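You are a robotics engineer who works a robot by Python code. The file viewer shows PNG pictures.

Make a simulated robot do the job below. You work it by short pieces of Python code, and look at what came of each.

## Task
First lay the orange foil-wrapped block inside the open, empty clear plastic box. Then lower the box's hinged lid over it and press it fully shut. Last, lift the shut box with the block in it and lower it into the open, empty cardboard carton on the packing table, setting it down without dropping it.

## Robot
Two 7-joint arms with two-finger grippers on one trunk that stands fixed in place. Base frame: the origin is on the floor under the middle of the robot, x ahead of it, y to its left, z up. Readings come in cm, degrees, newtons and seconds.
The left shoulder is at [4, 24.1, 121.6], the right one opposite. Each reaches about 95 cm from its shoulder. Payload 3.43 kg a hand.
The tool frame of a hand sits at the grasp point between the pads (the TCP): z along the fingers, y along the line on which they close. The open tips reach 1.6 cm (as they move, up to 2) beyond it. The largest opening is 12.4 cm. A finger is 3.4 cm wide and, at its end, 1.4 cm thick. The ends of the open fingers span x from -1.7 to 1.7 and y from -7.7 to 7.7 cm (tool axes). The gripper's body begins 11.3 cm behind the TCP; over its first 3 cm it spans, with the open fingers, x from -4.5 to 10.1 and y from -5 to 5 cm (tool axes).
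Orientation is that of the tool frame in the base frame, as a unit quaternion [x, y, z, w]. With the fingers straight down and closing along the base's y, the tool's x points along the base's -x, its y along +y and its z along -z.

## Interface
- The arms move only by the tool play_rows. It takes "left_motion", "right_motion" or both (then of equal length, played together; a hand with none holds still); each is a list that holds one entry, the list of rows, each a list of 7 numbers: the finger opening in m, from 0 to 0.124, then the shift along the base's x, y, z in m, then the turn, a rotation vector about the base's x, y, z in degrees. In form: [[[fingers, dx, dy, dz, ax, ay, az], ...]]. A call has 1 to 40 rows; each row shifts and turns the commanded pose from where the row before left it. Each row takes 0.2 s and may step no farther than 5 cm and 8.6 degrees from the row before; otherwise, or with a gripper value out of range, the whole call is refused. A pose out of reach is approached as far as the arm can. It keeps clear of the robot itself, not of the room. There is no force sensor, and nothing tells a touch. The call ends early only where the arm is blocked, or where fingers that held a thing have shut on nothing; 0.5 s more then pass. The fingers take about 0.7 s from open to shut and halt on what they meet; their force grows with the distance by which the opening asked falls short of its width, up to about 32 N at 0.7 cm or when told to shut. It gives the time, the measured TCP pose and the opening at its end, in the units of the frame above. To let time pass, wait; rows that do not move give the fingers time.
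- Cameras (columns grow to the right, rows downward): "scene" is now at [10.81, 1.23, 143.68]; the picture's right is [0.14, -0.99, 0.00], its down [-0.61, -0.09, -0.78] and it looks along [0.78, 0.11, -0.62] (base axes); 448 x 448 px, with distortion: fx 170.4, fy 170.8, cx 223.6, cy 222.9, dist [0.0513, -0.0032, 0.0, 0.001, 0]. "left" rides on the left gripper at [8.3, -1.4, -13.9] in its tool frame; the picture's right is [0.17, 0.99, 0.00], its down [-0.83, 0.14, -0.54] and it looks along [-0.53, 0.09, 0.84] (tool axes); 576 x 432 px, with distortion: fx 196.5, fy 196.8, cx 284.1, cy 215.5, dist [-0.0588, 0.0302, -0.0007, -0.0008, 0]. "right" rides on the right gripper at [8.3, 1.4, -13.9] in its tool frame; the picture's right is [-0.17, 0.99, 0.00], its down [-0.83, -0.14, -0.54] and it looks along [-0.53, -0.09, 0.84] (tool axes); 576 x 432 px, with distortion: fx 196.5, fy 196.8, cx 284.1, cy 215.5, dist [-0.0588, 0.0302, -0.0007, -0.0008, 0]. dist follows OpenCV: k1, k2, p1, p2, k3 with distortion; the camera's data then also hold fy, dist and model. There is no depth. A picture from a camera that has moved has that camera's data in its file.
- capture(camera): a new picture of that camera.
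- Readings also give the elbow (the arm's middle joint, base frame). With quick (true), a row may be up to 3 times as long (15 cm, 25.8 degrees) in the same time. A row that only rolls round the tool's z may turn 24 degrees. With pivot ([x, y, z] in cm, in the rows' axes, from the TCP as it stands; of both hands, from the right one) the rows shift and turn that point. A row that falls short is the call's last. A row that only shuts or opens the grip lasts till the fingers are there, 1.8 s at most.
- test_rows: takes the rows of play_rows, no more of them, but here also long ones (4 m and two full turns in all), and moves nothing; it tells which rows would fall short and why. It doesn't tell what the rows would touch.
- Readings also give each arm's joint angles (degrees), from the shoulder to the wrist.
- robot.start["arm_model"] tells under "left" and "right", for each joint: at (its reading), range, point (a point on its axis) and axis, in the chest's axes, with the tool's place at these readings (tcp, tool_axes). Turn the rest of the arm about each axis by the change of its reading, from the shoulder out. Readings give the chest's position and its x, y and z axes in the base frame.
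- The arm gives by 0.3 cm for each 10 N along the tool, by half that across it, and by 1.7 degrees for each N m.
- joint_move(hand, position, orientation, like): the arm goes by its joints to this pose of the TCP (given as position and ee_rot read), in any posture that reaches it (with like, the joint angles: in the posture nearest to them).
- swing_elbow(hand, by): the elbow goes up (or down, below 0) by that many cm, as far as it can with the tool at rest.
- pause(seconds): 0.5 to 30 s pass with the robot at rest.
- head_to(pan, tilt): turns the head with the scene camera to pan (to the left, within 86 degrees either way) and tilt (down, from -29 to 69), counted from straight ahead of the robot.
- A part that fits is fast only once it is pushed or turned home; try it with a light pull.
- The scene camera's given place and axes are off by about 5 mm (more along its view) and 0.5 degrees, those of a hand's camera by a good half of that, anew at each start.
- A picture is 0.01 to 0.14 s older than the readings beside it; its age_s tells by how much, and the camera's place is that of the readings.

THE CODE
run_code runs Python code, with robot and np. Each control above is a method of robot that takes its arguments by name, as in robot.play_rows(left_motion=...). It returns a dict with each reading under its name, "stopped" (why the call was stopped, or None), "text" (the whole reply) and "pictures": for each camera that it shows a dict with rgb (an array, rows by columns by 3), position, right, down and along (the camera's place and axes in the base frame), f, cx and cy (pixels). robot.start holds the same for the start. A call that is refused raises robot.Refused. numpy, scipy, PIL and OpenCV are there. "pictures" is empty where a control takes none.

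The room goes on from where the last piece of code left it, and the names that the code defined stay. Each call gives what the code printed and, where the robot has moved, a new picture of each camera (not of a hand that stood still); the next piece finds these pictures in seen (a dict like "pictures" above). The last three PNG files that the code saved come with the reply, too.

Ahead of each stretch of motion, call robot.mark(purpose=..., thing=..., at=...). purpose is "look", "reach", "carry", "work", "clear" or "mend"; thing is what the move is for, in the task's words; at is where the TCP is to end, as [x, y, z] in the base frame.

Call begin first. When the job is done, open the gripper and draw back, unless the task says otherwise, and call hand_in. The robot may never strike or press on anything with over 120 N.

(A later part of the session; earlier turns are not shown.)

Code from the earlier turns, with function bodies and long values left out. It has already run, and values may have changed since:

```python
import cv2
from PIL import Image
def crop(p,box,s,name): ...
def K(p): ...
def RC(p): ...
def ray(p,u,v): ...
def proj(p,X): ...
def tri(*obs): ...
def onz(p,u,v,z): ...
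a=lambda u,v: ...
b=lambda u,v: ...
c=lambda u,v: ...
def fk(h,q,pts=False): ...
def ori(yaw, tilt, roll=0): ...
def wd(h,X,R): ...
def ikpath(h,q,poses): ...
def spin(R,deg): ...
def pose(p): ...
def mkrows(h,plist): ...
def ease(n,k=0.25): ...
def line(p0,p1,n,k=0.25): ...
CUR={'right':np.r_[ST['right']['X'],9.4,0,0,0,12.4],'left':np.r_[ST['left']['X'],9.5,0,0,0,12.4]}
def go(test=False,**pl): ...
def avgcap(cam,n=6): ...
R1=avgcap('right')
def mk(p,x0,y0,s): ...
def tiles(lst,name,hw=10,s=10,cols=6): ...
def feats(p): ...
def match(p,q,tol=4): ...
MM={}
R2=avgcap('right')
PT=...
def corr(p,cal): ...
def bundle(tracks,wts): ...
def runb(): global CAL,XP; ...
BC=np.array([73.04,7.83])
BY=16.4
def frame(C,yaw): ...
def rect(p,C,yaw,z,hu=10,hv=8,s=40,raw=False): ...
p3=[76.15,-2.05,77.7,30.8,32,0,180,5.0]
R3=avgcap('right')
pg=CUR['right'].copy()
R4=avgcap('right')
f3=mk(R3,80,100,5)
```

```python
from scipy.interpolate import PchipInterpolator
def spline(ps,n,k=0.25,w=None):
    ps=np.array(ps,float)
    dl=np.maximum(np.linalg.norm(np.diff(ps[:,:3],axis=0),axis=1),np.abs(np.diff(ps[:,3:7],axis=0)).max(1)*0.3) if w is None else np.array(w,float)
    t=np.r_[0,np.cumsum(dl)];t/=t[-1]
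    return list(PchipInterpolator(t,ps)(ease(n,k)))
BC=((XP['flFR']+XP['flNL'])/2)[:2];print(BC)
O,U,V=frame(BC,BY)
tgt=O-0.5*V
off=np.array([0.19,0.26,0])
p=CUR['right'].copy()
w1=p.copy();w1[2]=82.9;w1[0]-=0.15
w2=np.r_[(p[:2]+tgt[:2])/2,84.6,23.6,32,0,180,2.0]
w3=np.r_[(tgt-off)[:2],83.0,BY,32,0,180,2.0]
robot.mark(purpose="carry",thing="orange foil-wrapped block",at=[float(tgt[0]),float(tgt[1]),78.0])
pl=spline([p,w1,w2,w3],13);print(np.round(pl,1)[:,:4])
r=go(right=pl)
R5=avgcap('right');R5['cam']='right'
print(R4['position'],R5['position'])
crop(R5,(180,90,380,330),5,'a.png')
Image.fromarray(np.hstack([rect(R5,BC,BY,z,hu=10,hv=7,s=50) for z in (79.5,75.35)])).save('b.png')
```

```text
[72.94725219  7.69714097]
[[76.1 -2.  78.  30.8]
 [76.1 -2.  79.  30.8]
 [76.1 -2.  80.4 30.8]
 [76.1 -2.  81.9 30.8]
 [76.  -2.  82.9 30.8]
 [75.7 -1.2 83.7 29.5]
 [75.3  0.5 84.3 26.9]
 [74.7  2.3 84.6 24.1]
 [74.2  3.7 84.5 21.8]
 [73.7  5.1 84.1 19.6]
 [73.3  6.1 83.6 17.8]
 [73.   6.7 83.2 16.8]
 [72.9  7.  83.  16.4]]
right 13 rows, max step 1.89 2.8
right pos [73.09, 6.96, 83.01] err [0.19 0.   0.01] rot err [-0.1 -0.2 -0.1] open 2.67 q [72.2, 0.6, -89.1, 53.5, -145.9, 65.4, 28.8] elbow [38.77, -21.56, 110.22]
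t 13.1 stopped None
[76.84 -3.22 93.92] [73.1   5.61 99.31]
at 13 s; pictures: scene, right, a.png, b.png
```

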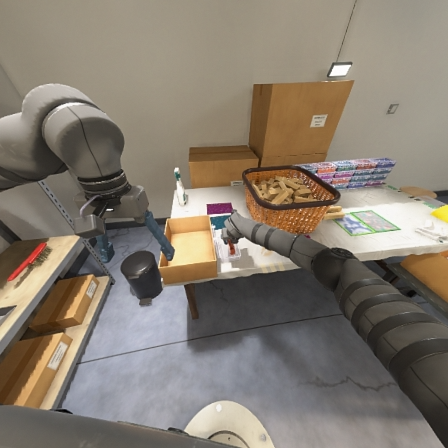

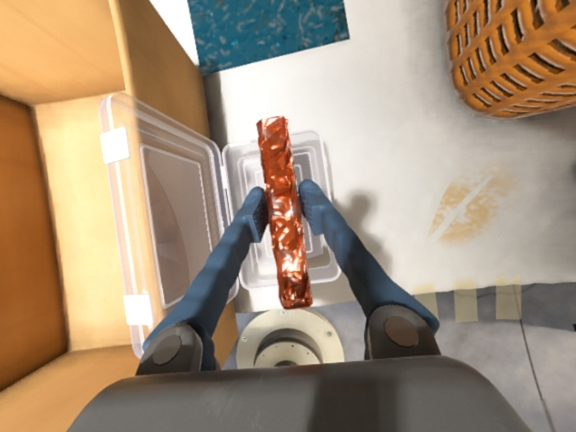

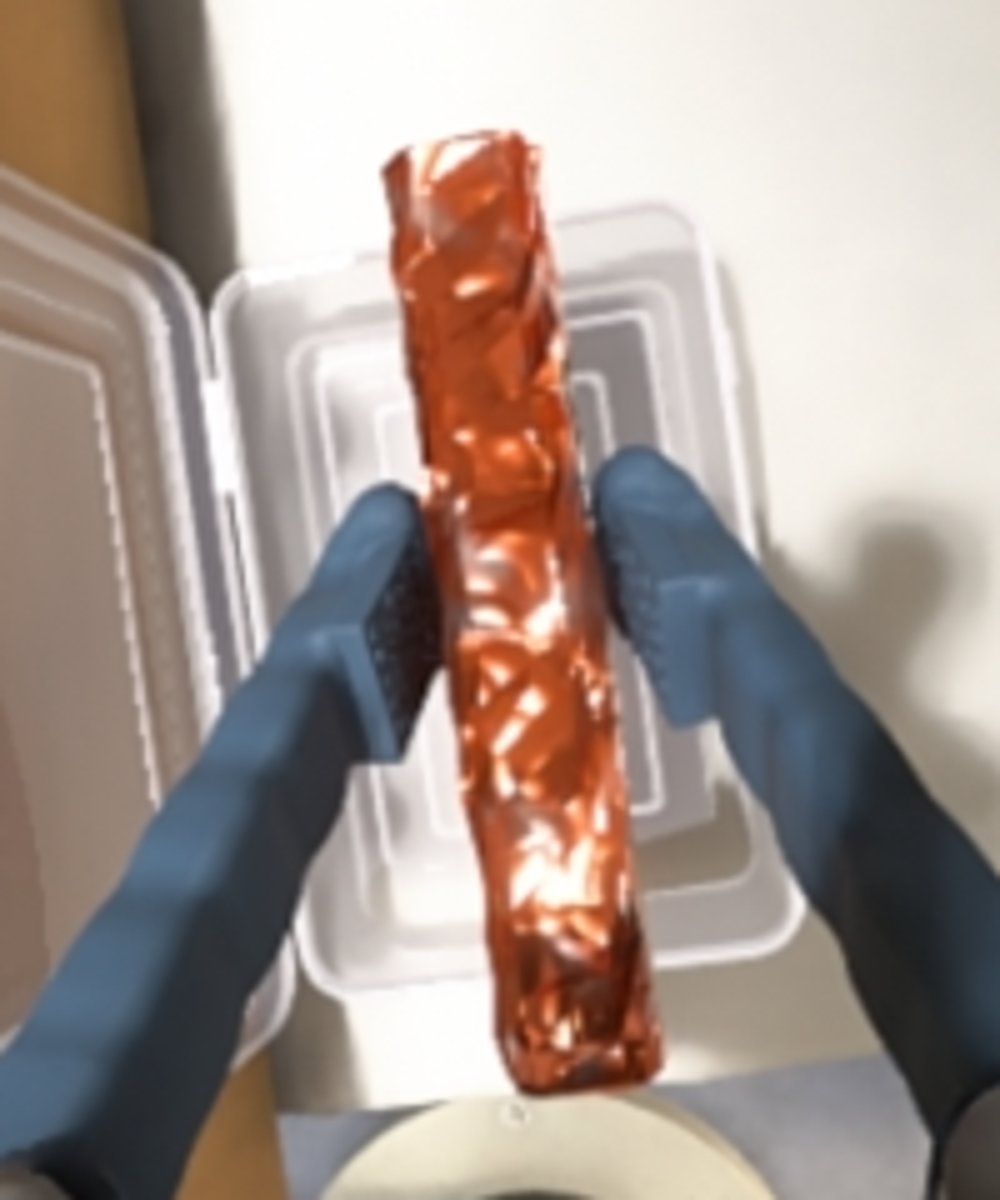

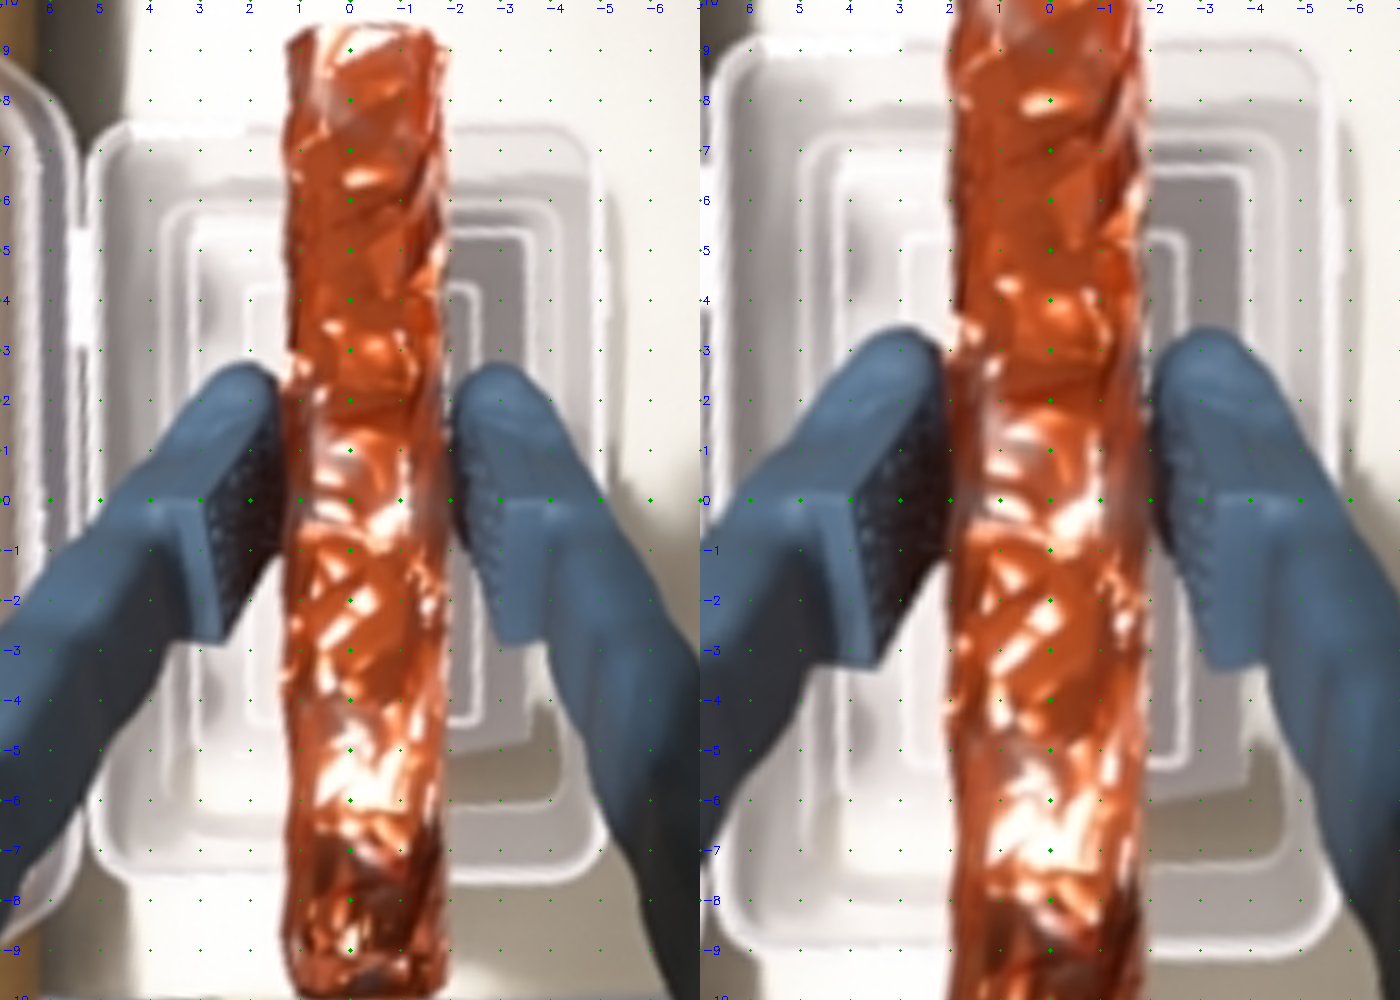

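```python
p=CUR['right'].copy()
w1=p.copy();w1[:3]+=0.24*U+0.1*V;w1[2]=82.7
ws=[w1]
for z in (82.2,81.6,81.1):
    w=w1.copy();w[2]=z;ws.append(w)
r=go(right=ws)
R6=avgcap('right');R6['cam']='right'
print((corr(R6,CAL)['position']-O)@np.array([U,V,[0,0,1]]).T)
Image.fromarray(np.hstack([rect(R6,BC,BY,z,hu=10,hv=7,s=50) for z in (79.5,79.3+r['right_position'][2]-77.66)])).save('b.png')
```

```text
right 4 rows, max step 0.6 0.0
right pos [73.35, 7.16, 81.13] err [0.25 0.04 0.03] rot err [ 0.  -0.3 -0. ] open 2.67 q [70.4, -1.3, -88.9, 49.3, -145.7, 62.7, 28.1] elbow [38.19, -20.2, 109.11]
t 14.3 stopped None
[-0.36336796 -1.85165204 97.08368344]
at 14 s; pictures: scene, right, b.png
```

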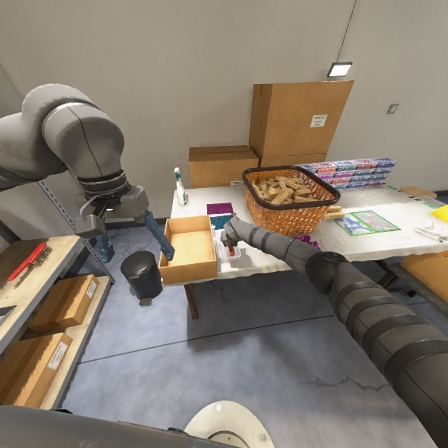

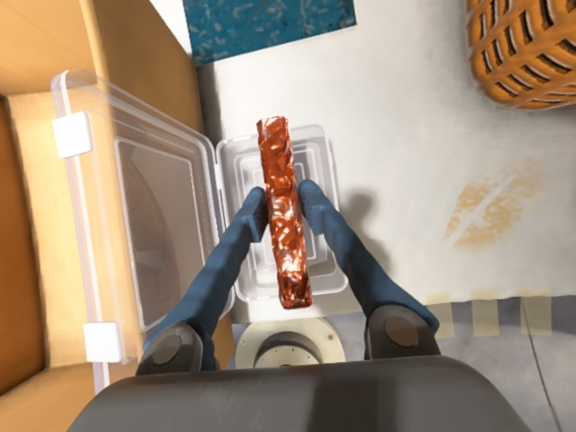

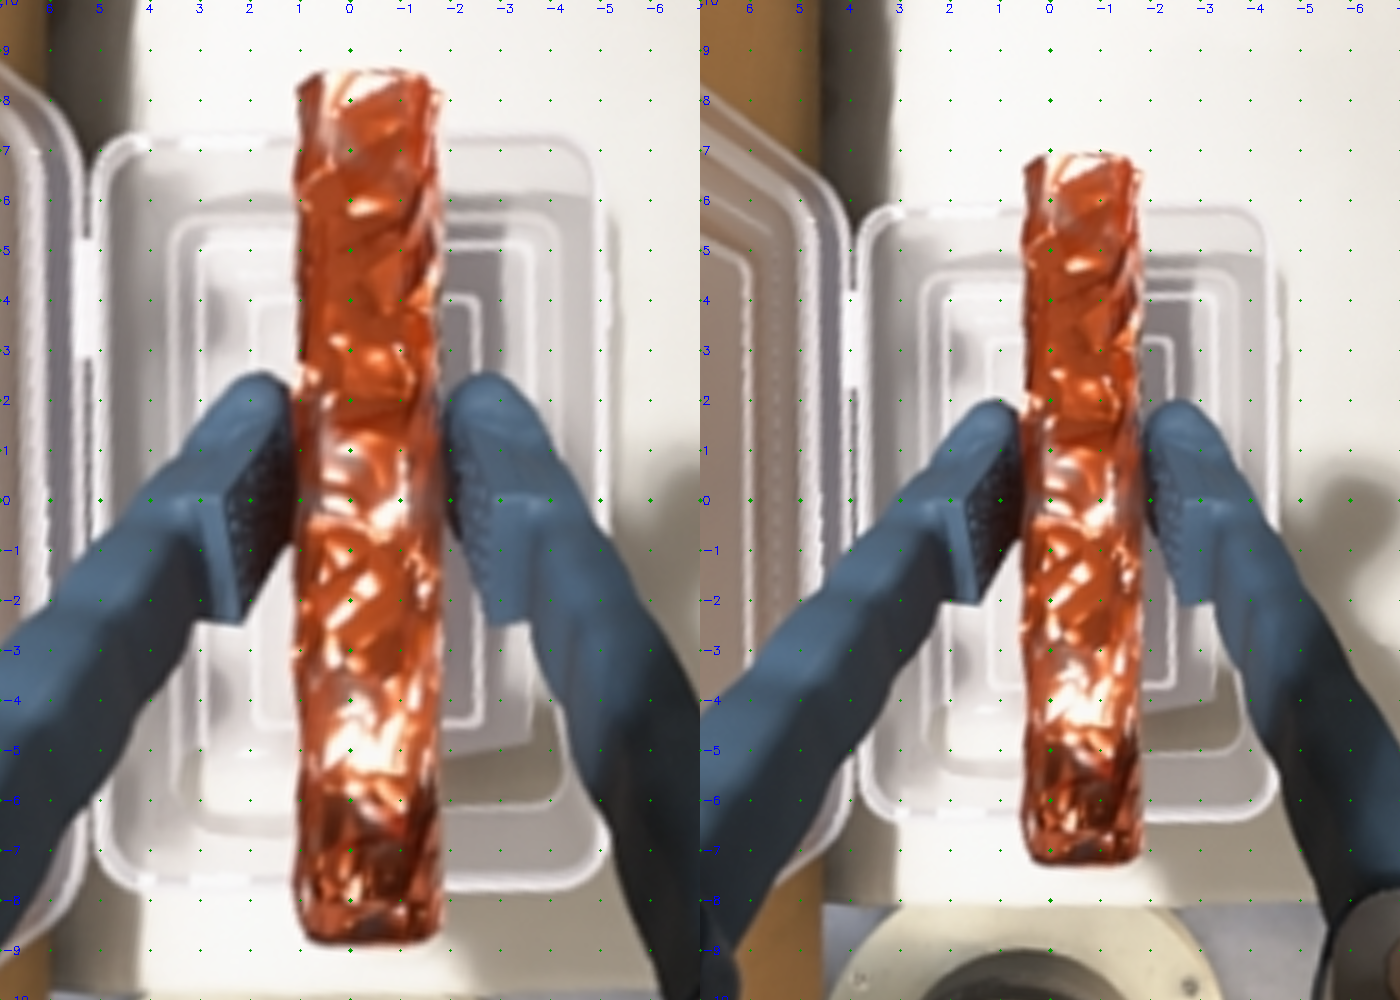

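```python
p=CUR['right'].copy();w=p.copy();w[2]=77.85
r=go(right=line(p,w,5,0.35))
R7=avgcap('right');R7['cam']='right'
print((corr(R7,CAL)['position']-O)@np.array([U,V,[0,0,1]]).T)
Image.fromarray(np.hstack([rect(R7,BC,BY,z,hu=10,hv=7,s=50) for z in (79.5,75.35)])).save('b.png')
```

```text
right 5 rows, max step 0.99 0.0
right pos [73.25, 7.07, 78.14] err [ 0.15 -0.05  0.29] rot err [ 0.1 -0.2  0.1] open 2.67 q [67.6, -3.2, -88.6, 44.3, -145.5, 58.7, 27.5] elbow [37.82, -18.89, 107.55]
t 15.6 stopped None
[-0.28479689 -1.83273125 94.09371663]
at 16 s; pictures: scene, right, b.png
```

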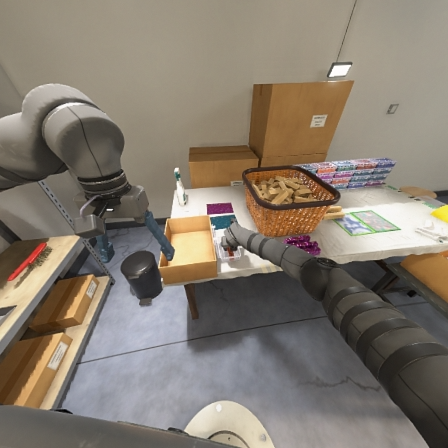

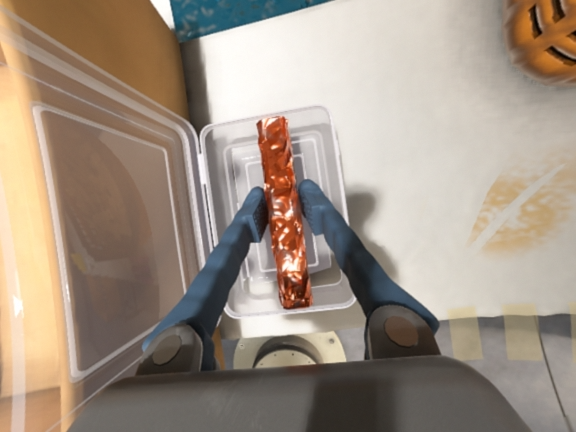

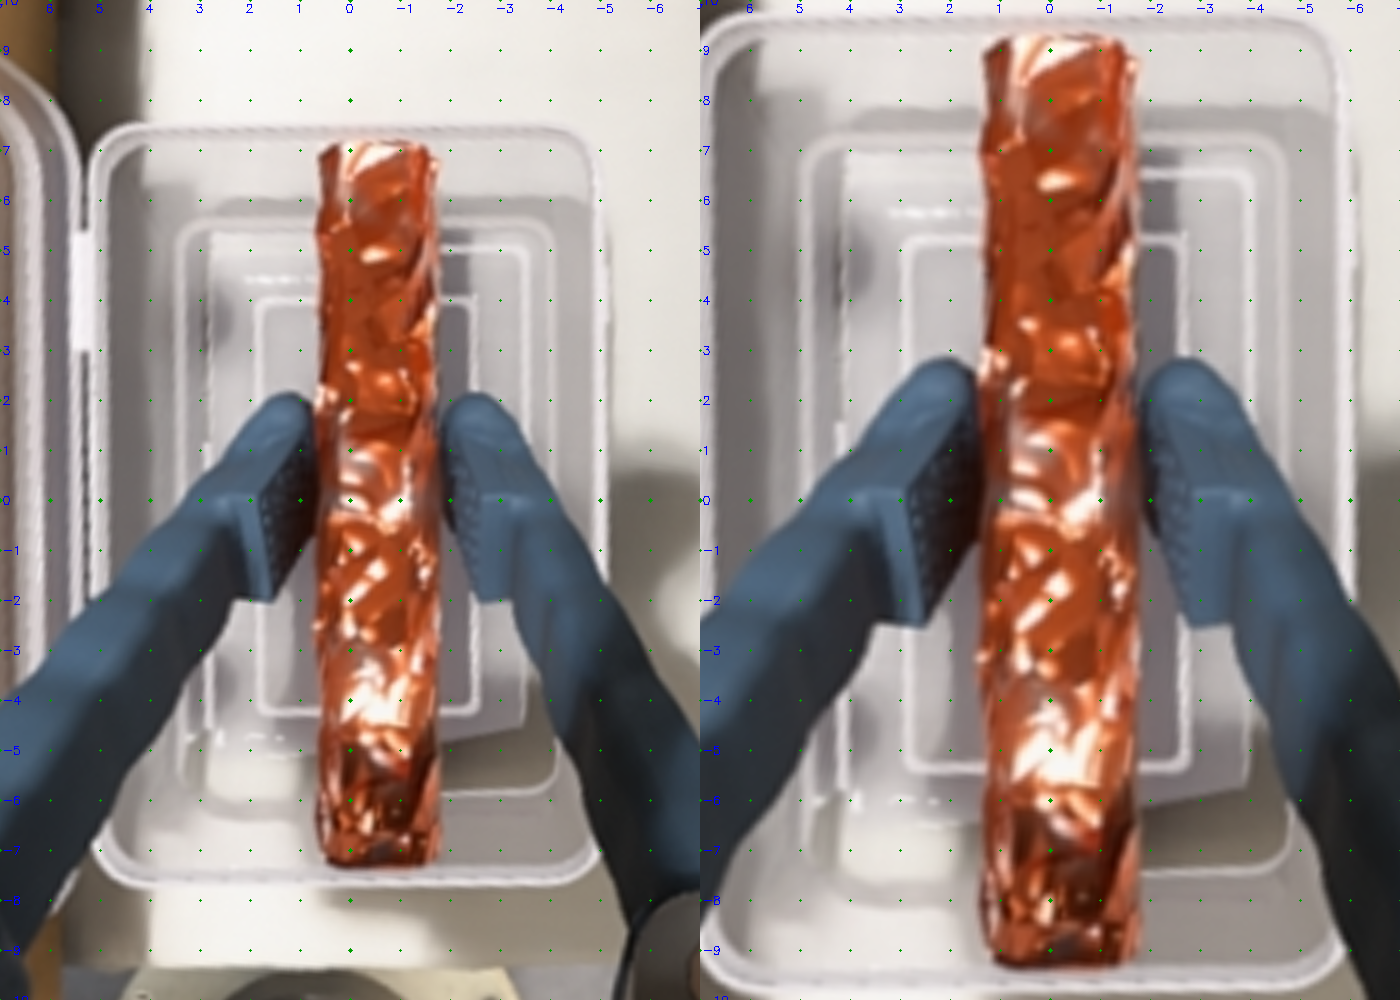

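```python
offR=np.array([0.2,0.0,0.0])
def bp(u,v,z,g,tilt=32,roll=0,sp=180,off=None,yaw=None):
    X=O+u*U+v*V+[0,0,z]-(offR if off is None else off)
    return np.r_[X,BY if yaw is None else yaw,tilt,roll,sp,g]
def tob(X): return ((np.array(X)-O)@np.array([U,V,[0,0,1]]).T).round(2)
p=CUR['right'].copy();p[7]=4.2
robot.mark(purpose="clear",thing="orange foil-wrapped block",at=[73.3,7.1,78.0])
r=go(right=[p])
w=bp(0.2,7.3,92.8,3.3)
robot.mark(purpose="reach",thing="hinged lid of the clear plastic box",at=[float(x) for x in bp(0.2,7.3,90,3.3)[:3]])
pl=spline([p,bp(0.1,-0.65,83,4.2),bp(0.1,0.0,89.5,3.3),bp(0.2,2.6,93.3,3.3),bp(0.2,5.5,93.7,3.3),w],12,0.25)
print([tob(x[:3]).tolist() for x in pl])
r=go(right=pl)
R8=avgcap('right');R8['cam']='right'
print(tob(r['right_position']))
crop(R8,(150,60,450,340),4,'a.png')
```

```text
right 1 rows, max step 0.0 0.0
right pos [73.39, 7.03, 77.9] err [ 0.29 -0.09  0.05] rot err [ 0.1 -0.2  0.1] open 4.18 q [67.4, -3.2, -88.6, 44.1, -145.5, 58.5, 27.5] elbow [37.66, -18.88, 107.67]
t 16.4 stopped None
[[-0.02, -0.6, 78.24], [-0.04, -0.6, 79.42], [-0.06, -0.6, 81.39], [-0.1, -0.58, 83.75], [-0.11, -0.42, 86.17], [-0.1, -0.12, 88.51], [-0.08, 0.48, 90.77], [-0.01, 1.95, 92.88], [0.01, 3.97, 93.57], [0.01, 5.96, 93.64], [0.01, 7.02, 93.06], [0.01, 7.36, 92.8]]
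right 12 rows, max step 2.58 0.0
right pos [71.12, 14.79, 92.92] err [0.24 0.03 0.12] rot err [ 0.  -0.3 -0. ] open 3.26 q [81.4, -7.4, -89.4, 53.0, -143.5, 75.6, 29.5] elbow [39.56, -16.2, 115.99]
t 19.2 stopped None
[ 0.25  7.32 92.92]
at 19 s; pictures: scene, right, a.png
```

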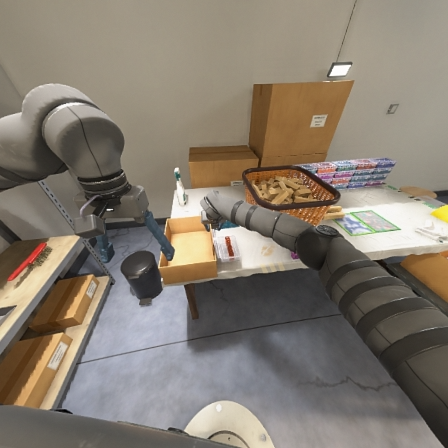

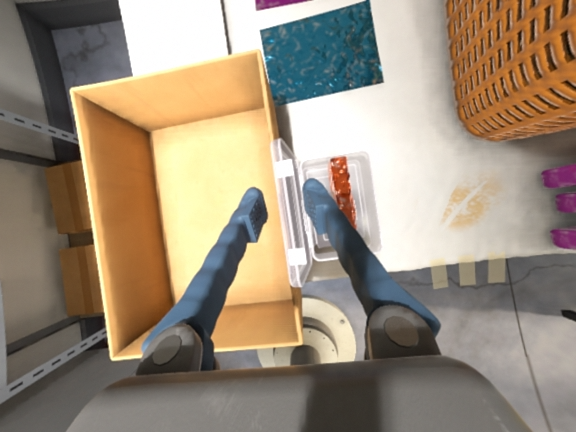

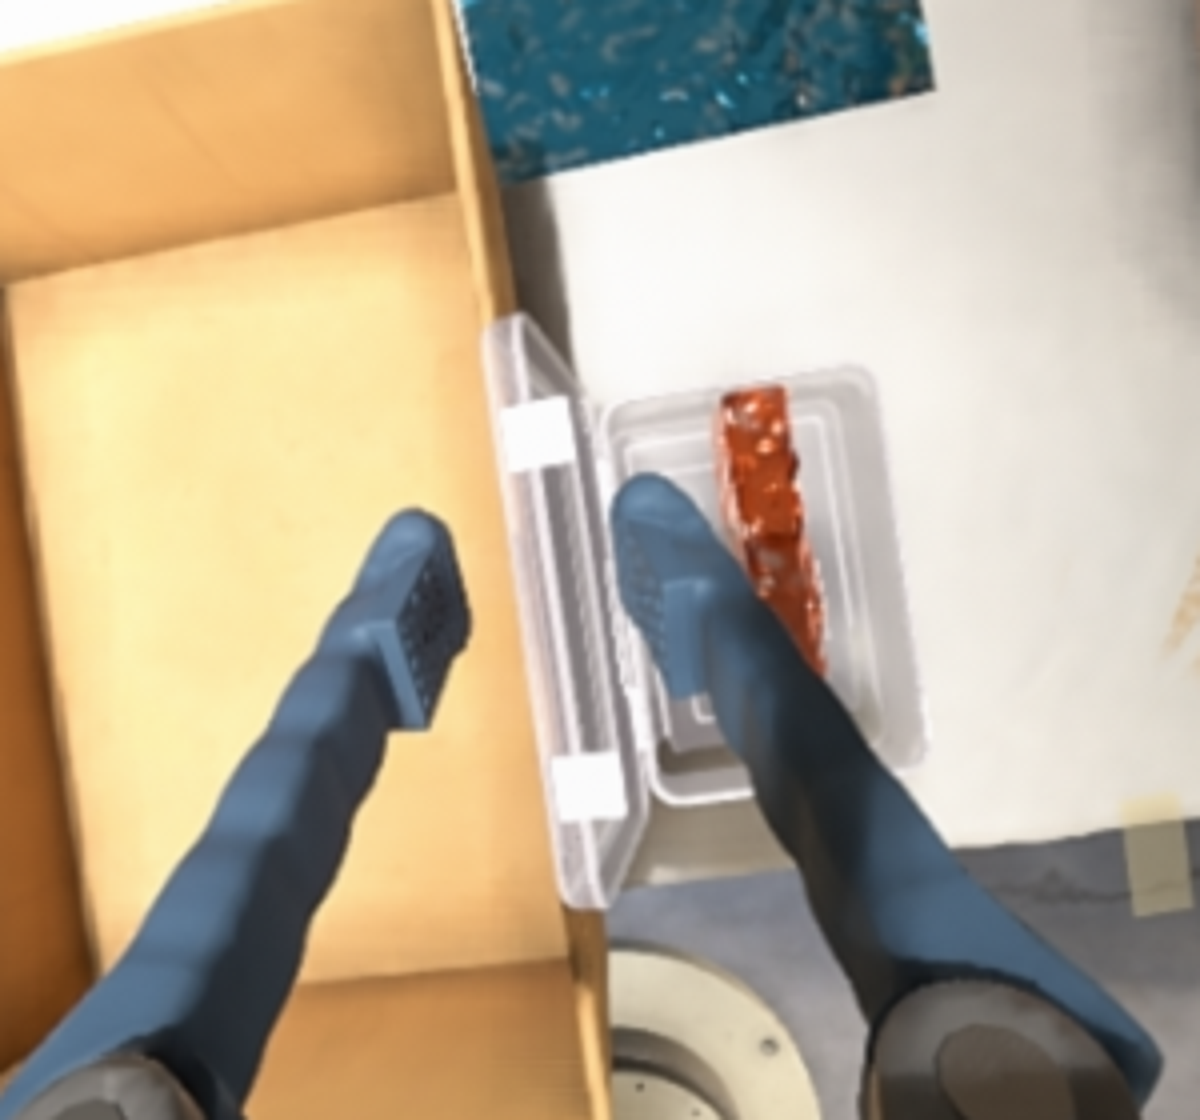

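```python
f8=mk(R8,150,60,4)
PT['latchF'].append(f8(540,435));PT['latchN'].append(f8(588,788))
PT['tealNR'].append(f8(936,90));PT['cIFL'].append(f8(6,284))
PT['cTFR'].append((R8,260,48.5));PT['cTFL'].append((R8,71.5,90));PT['cTNL'].append((R8,110.5,359));PT['cTNR'].append((R8,297,344))
PT['latchF']+= [(R5,115,145),(R6,72.5,135)];PT['latchN']+=[(R5,137.5,309),(R6,102.5,342)]
MM['R1R8']=match(R1,R8,4);MM['R5R8']=match(R5,R8,4);MM['R2R5']=match(R2,R5,4)
X=runb()
for n in XP: print(n,tob(XP[n]))
tiles([(n,*o) for n in ('cTFR','cTFL','cTNL','cTNR') for o in PT[n]],'a.png')
Image.fromarray(np.hstack([rect(R8,(O+7*V)[:2],BY,z,hu=11,hv=5,s=45) for z in (89.8,87.0,79.5)])).save('b.png')
```

```text
purpFL [117.68  29.54  75.59] [0.4 0.2 0.2]
purpNR [108.96   8.15  75.52] [0.2 0.2 0. ]
tealNR [94.61  2.89 75.18] [0.5 0.2 0.1 0.4 0.2 0.3]
cTNL [49.49 33.7  87.18] [0.3 0.2 0.3 0.3]
cTNR [56.18 11.4  86.91] [1.1 1.  1.6 0.8 1.3]
cTFR [88.87 20.8  86.72] [0.6 0.5 0.4 0.2]
cTFL [81.66 43.59 86.96] [0.2 0.7 0.3 0.4]
cBNR [56.39 11.02 75.28] [0.3 0.2 0.4 0.4 0.2]
cBNL [49.54 34.08 74.82] [0.3 0.1 0.2]
cIFL [81.65 42.85 75.61] [0.7 0.7 0.1 0.5 0.9]
latchF [74.88 15.54 89.94] [0.2 0.2 0.2 0.3 0.2 0.3 0.2]
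latchN [66.67 13.12 89.92] [0.2 0.3 0.2 0.5 0.3]
hingeN [67.2  11.5  79.42] [0.2 0.2 0.2]
hingeF [75.41 14.03 79.37] [0.2 0.1 0.1]
flFL [77.02 11.85 75.37] [0.3 0.3 0.1]
flFR [78.67  6.63 75.37] [0.3 0.1 0.2]
flNL [67.03  8.88 75.3 ] [0.2 0.1 0. ]
lid1 [75.62 16.45 87.27] [0.2 0.1]
lid2 [76.06 15.74 81.42] [0. 0.]
lid3 [65.61 12.78 81.16] [0. 0.]
lid4 [65.41 13.5  87.17] [0.3 0.3]
bFL [81.58  3.08 78.56] [0.3 0.4 0.4]
bFR [82.86  0.54 78.93] [0.5 0.1 0.2]
bNL [69.27 -4.49 79.07] [0.9 0.5 0.7]
bNR [70.73 -6.66 79.09] [0.9 0.6 0.4]
bs1 [75.72 -3.53 77.55] [0.9 0.6]
bs2 [79.2  -1.14 78.65] [0. 0.]
bs3 [77.12 -0.12 79.34] [0.4 0.2]
scene [-0.05 -0.12 -1.31 -0.08 -0.06  0.25] [0.21 0.21 0.22 0.13 0.12 0.12]
right [-0.08  0.15  0.19  0.    0.18 -0.31] [0.07 0.09 0.16 0.09 0.06 0.11]
left [ 0.08  0.2   0.16 -0.11 -0.01  0.04] [0.14 0.14 0.16 0.11 0.12 0.13]
purpFL [49.08  8.33 75.59]
purpNR [34.68 -9.74 75.52]
tealNR [ 19.43 -10.73  75.18]
cTNL [-15.16  31.56  87.18]
cTNR [-15.04   8.29  86.91]
cTFR [18.98  8.07 86.72]
cTFL [18.49 31.97 86.96]
cBNR [-14.95   7.86  75.28]
cBNL [-15.01  31.92  74.82]
cIFL [18.27 31.26 75.61]
latchF [ 4.07  6.98 89.94]
latchN [-4.49  6.97 89.92]
hingeN [-4.44  5.27 79.42]
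hingeF [ 4.15  5.38 79.37]
flFL [ 5.08  2.84 75.37]
flFR [ 5.18 -2.64 75.37]
flNL [-5.34  2.81 75.3 ]
lid1 [ 5.03  7.65 87.27]
lid2 [ 5.26  6.84 81.42]
lid3 [-5.61  6.94 81.16]
lid4 [-5.6   7.69 87.17]
bFL [ 6.98 -6.87 78.56]
bFR [ 7.49 -9.66 78.93]
bNL [ -6.97 -10.65  79.07]
bNR [ -6.18 -13.15  79.09]
bs1 [ -0.51 -11.55  77.55]
bs2 [  3.51 -10.24  78.65]
bs3 [ 1.79 -8.68 79.34]
at 19 s; pictures: a.png, b.png
```

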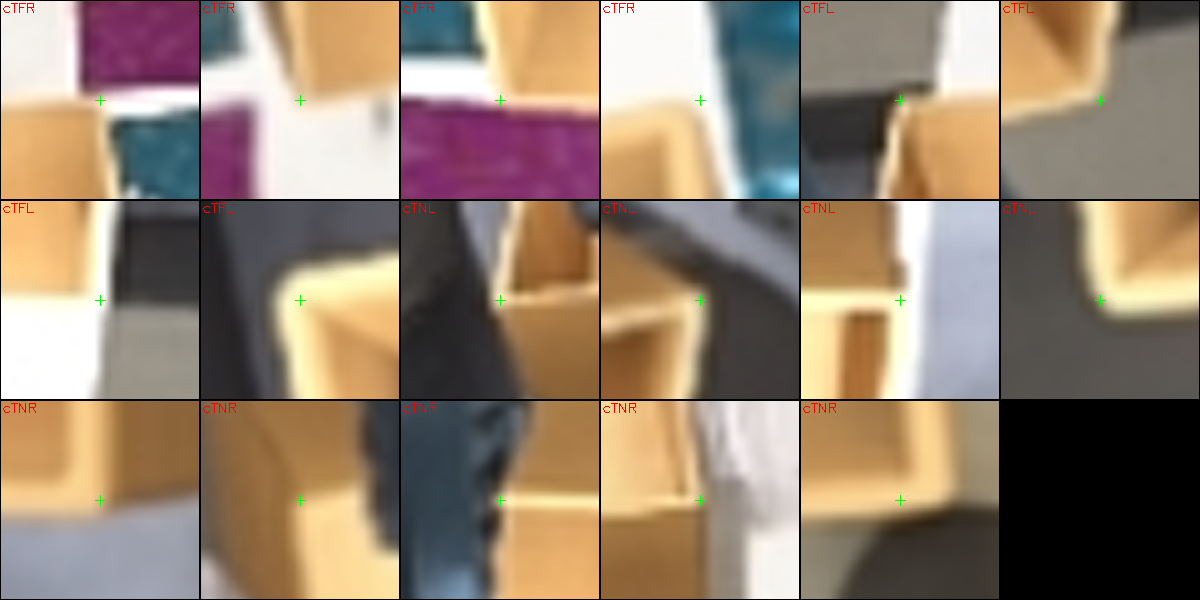

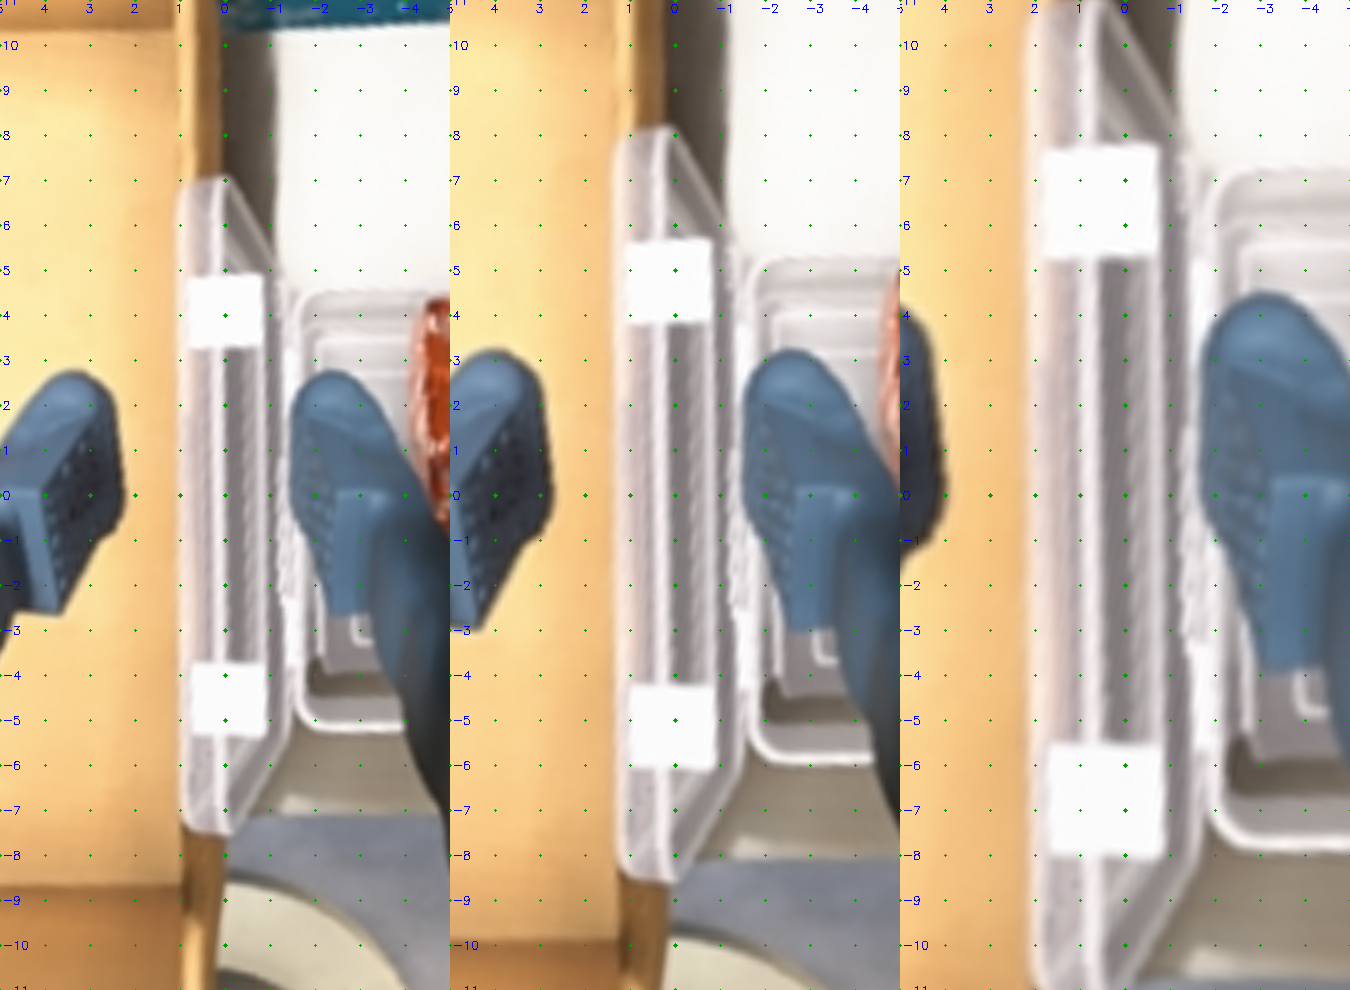

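```python
offR=np.array([0.24,0.03,0.1])
HV,HZ=5.3,79.4
def arc(th,s,g=3.3,t=1.4,dz=2.35,u=0.1):
    a_=np.radians(th);v=HV-s*np.cos(a_)+t*np.sin(a_);z=HZ+s*np.sin(a_)+t*np.cos(a_)
    return bp(u,v-g/2,z+dz,g)
pl=[bp(0.15,7.3,92.1,3.3),bp(0.1,7.3,90.9,3.3),bp(0.1,7.1,90.15,3.3),bp(0.1,6.3,90.1,3.3)]+[arc(th,8.3) for th in (91,84,77,70,64,60)]
print([tob(x[:3]+offR).tolist() for x in pl])
robot.mark(purpose="work",thing="hinged lid of the clear plastic box",at=[float(x) for x in arc(0,8.6)[:3]])
r=go(right=pl)
R9=avgcap('right');R9['cam']='right'
print(tob(r['right_position']))
def lidpts(th,pts,C=None):
    a_=np.radians(th)
    return np.array([O+(u-0.15)*U+(HV-s*np.cos(a_)+t*np.sin(a_))*V+[0,0,HZ+s*np.sin(a_)+t*np.cos(a_)] for u,s,t in pts])
def over(p,polys,box,s,name):
    x0,y0,x1,y1=box;q=corr(p,CAL)
    im=np.array(Image.fromarray(np.asarray(p['rgb']).astype(np.uint8)).crop(box).resize(((x1-x0)*s,(y1-y0)*s),Image.BICUBIC))
    for P_ in polys:
        P_=np.array(P_);D=np.vstack([np.linspace(P_[i],P_[(i+1)%len(P_)],12) for i in range(len(P_))])
        for uv in (proj(q,D)-[x0,y0]+.5)*s: cv2.circle(im,(int(uv[0]),int(uv[1])),1,(0,200,0),-1)
    Image.fromarray(im).save(name)
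def lidpoly(th): return [lidpts(th,[(-7.6,0.15,t),(7.6,0.15,t),(7.6,10.4,t),(-7.6,10.4,t)]) for t in (1.35,)]+[lidpts(0,[(-7.6,0.15,0),(7.6,0.15,0),(7.6,10.4,0),(-7.6,10.4,0)])]
over(R9,lidpoly(60),(170,100,370,330),5,'a.png')
```

```text
[[0.15, 7.3, 92.1], [0.1, 7.3, 90.9], [0.1, 7.1, 90.15], [0.1, 6.3, 90.1], [0.1, 5.19, 90.02], [0.1, 4.17, 90.15], [0.1, 3.15, 90.15], [0.1, 2.13, 90.03], [0.1, 1.27, 89.82], [0.1, 0.71, 89.64]]
right 10 rows, max step 1.2 0.0
right pos [72.91, 8.31, 89.59] err [ 0.31 -0.07  0.05] rot err [ 0.  -0.3 -0. ] open 3.26 q [79.8, 0.7, -92.2, 57.5, -140.7, 69.9, 29.9] elbow [40.23, -21.5, 114.97]
t 21.8 stopped None
[ 0.14  0.6  89.59]
at 22 s; pictures: scene, right, a.png
```

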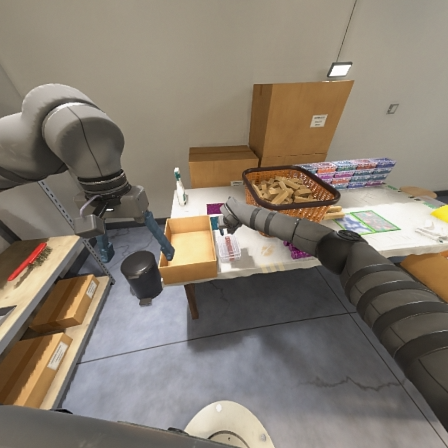

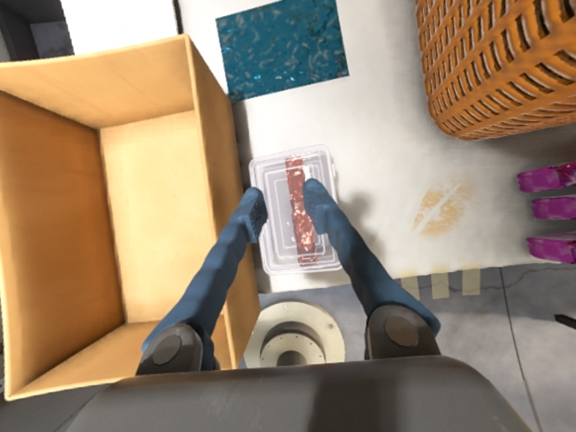

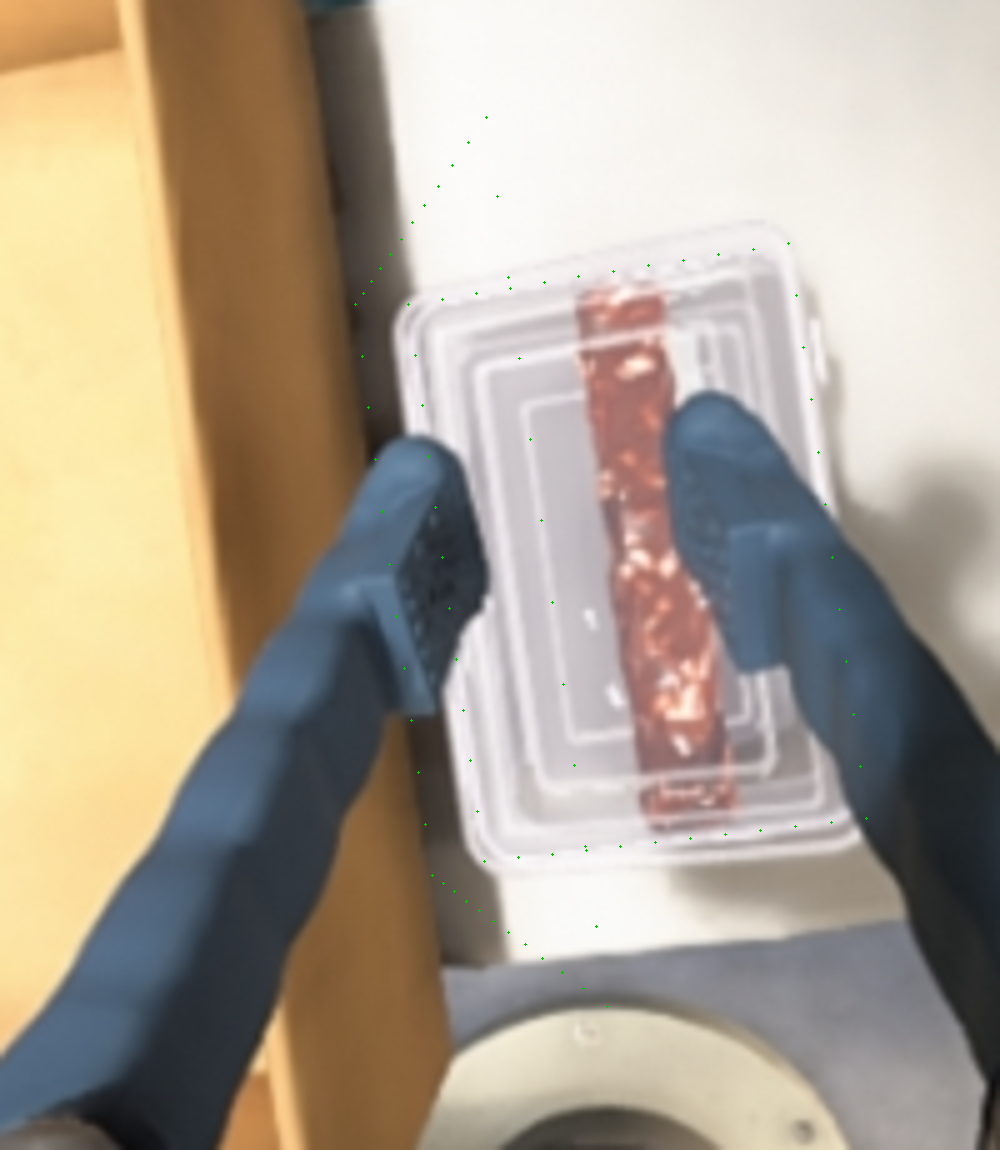

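```python
f9=mk(R9,170,100,5)
for th in (0,3,5,7,9,12):
    Pp=lidpts(th,[(5.3,2.1,1.3),(5.3,8.05,1.3),(-5.4,8.05,1.3),(-5.4,2.1,1.3)])
    print(th,((proj(corr(R9,CAL),Pp)-[170,100]+.5)*5).round(0).tolist())
Image.fromarray(np.hstack([rect(R9,BC,BY,z,hu=10,hv=7.5,s=50) for z in (79.4,80.7)])).save('a.png')
S3=avgcap('scene',10);S3['cam']='scene';crop(S3,(205,220,265,270),16,'b.png')
L1=avgcap('left');L1['cam']='left';crop(L1,(170,200,250,290),10,'c.png')
```

```text
0 [[482.0, 368.0], [715.0, 332.0], [772.0, 756.0], [538.0, 784.0]]
3 [[478.0, 367.0], [712.0, 328.0], [771.0, 760.0], [535.0, 785.0]]
5 [[476.0, 367.0], [710.0, 326.0], [769.0, 762.0], [533.0, 786.0]]
7 [[473.0, 367.0], [708.0, 324.0], [768.0, 765.0], [530.0, 787.0]]
9 [[471.0, 367.0], [705.0, 321.0], [765.0, 767.0], [528.0, 788.0]]
12 [[467.0, 367.0], [700.0, 318.0], [761.0, 772.0], [524.0, 789.0]]
at 22 s; pictures: a.png, b.png, c.png
```

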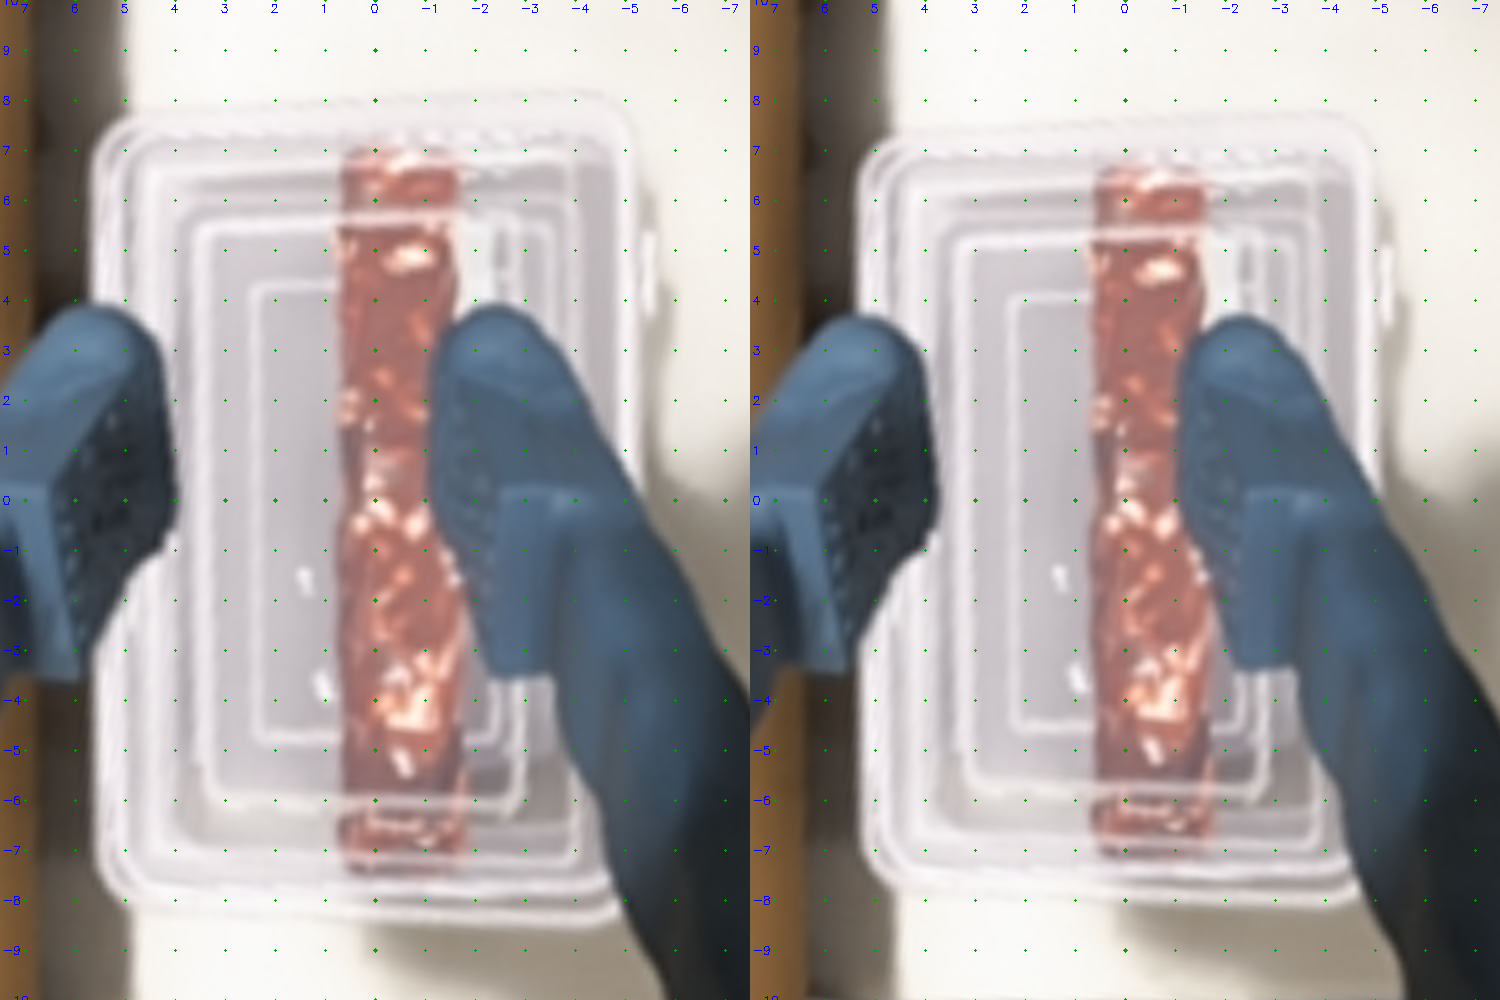

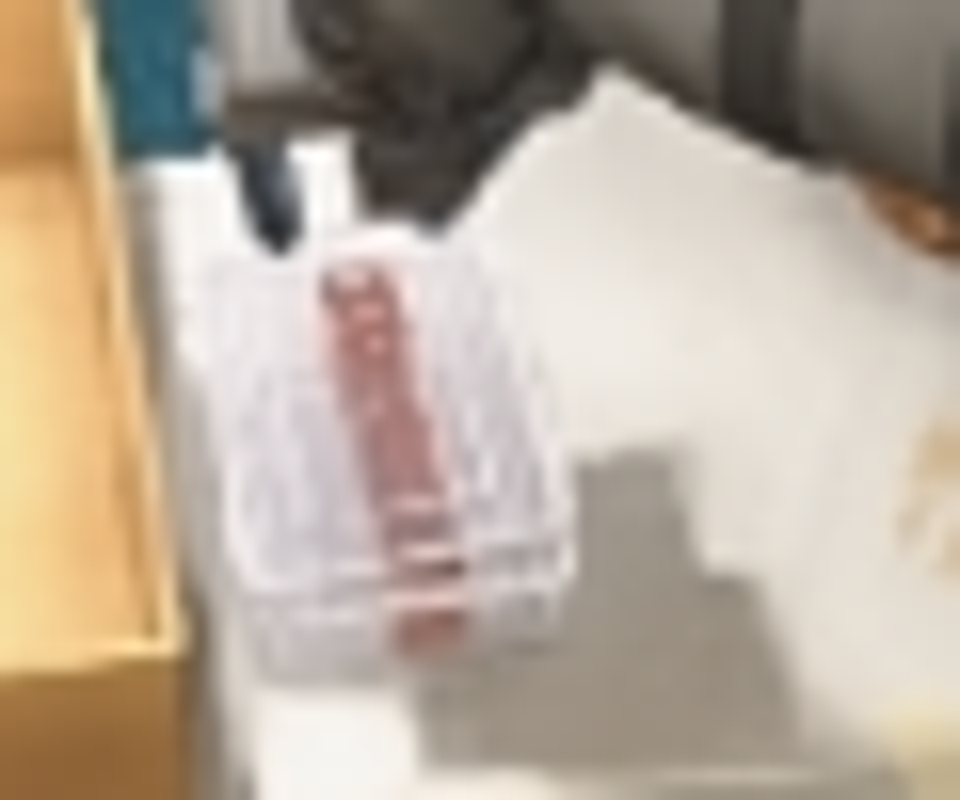

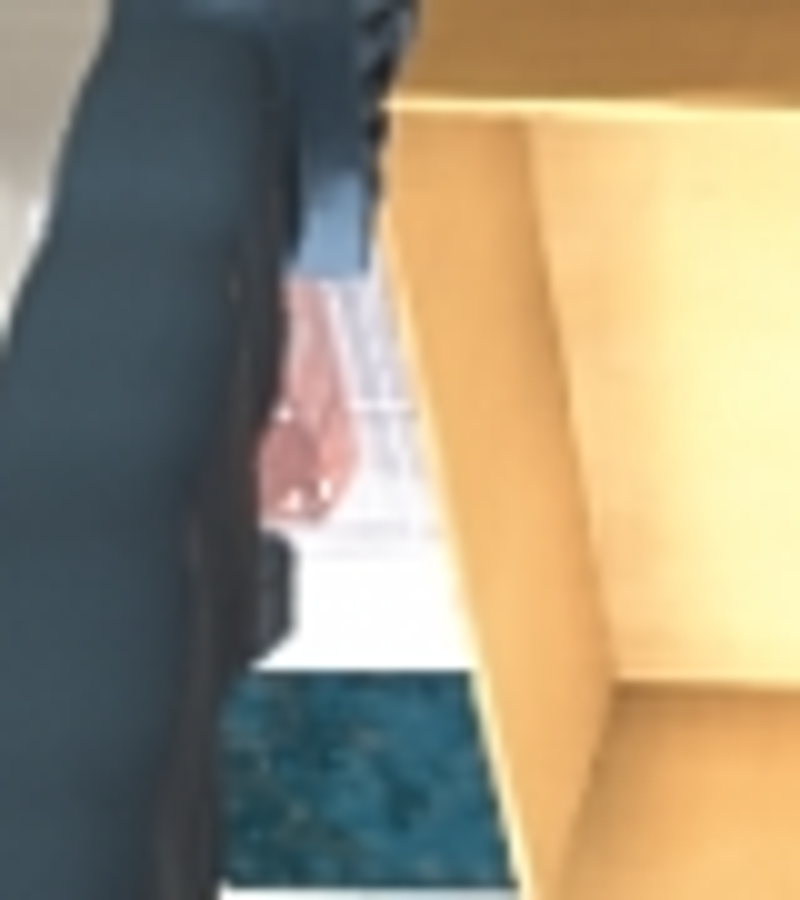

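```python
offR=np.array([0.28,-0.05,0.05])
robot.mark(purpose="work",thing="hinged lid of the clear plastic box",at=[float(x) for x in bp(-0.1,-3.6,82.5,0)[:3]])
pl=[bp(0.1,0.0,89.2,1.5),bp(0.05,-1.3,88.1,0),bp(0,-2.6,86.7,0),bp(-0.1,-3.4,85.3,0),bp(-0.1,-3.6,84.3,0),bp(-0.1,-3.6,83.6,0),bp(-0.1,-3.6,83.0,0),bp(-0.1,-3.6,82.5,0),bp(-0.1,-3.6,82.1,0)]
r=go(right=pl)
print(tob(r['right_position']))
R10=avgcap('right');R10['cam']='right'
Image.fromarray(np.hstack([rect(R10,BC,BY,z,hu=10,hv=7.5,s=50) for z in (79.4,80.7)])).save('a.png')
S4=avgcap('scene',10);S4['cam']='scene';crop(S4,(205,220,265,270),16,'b.png')
```

```text
right 9 rows, max step 1.91 0.0
right pos [73.74, 4.37, 82.18] err [0.15 0.1  0.13] rot err [-0.  -0.3  0.1] open 0.02 q [73.1, 3.2, -92.4, 53.8, -141.7, 61.7, 29.3] elbow [39.08, -23.11, 110.62]
t 24.3 stopped None
[-0.18 -3.42 82.18]
at 24 s; pictures: scene, right, a.png, b.png
```

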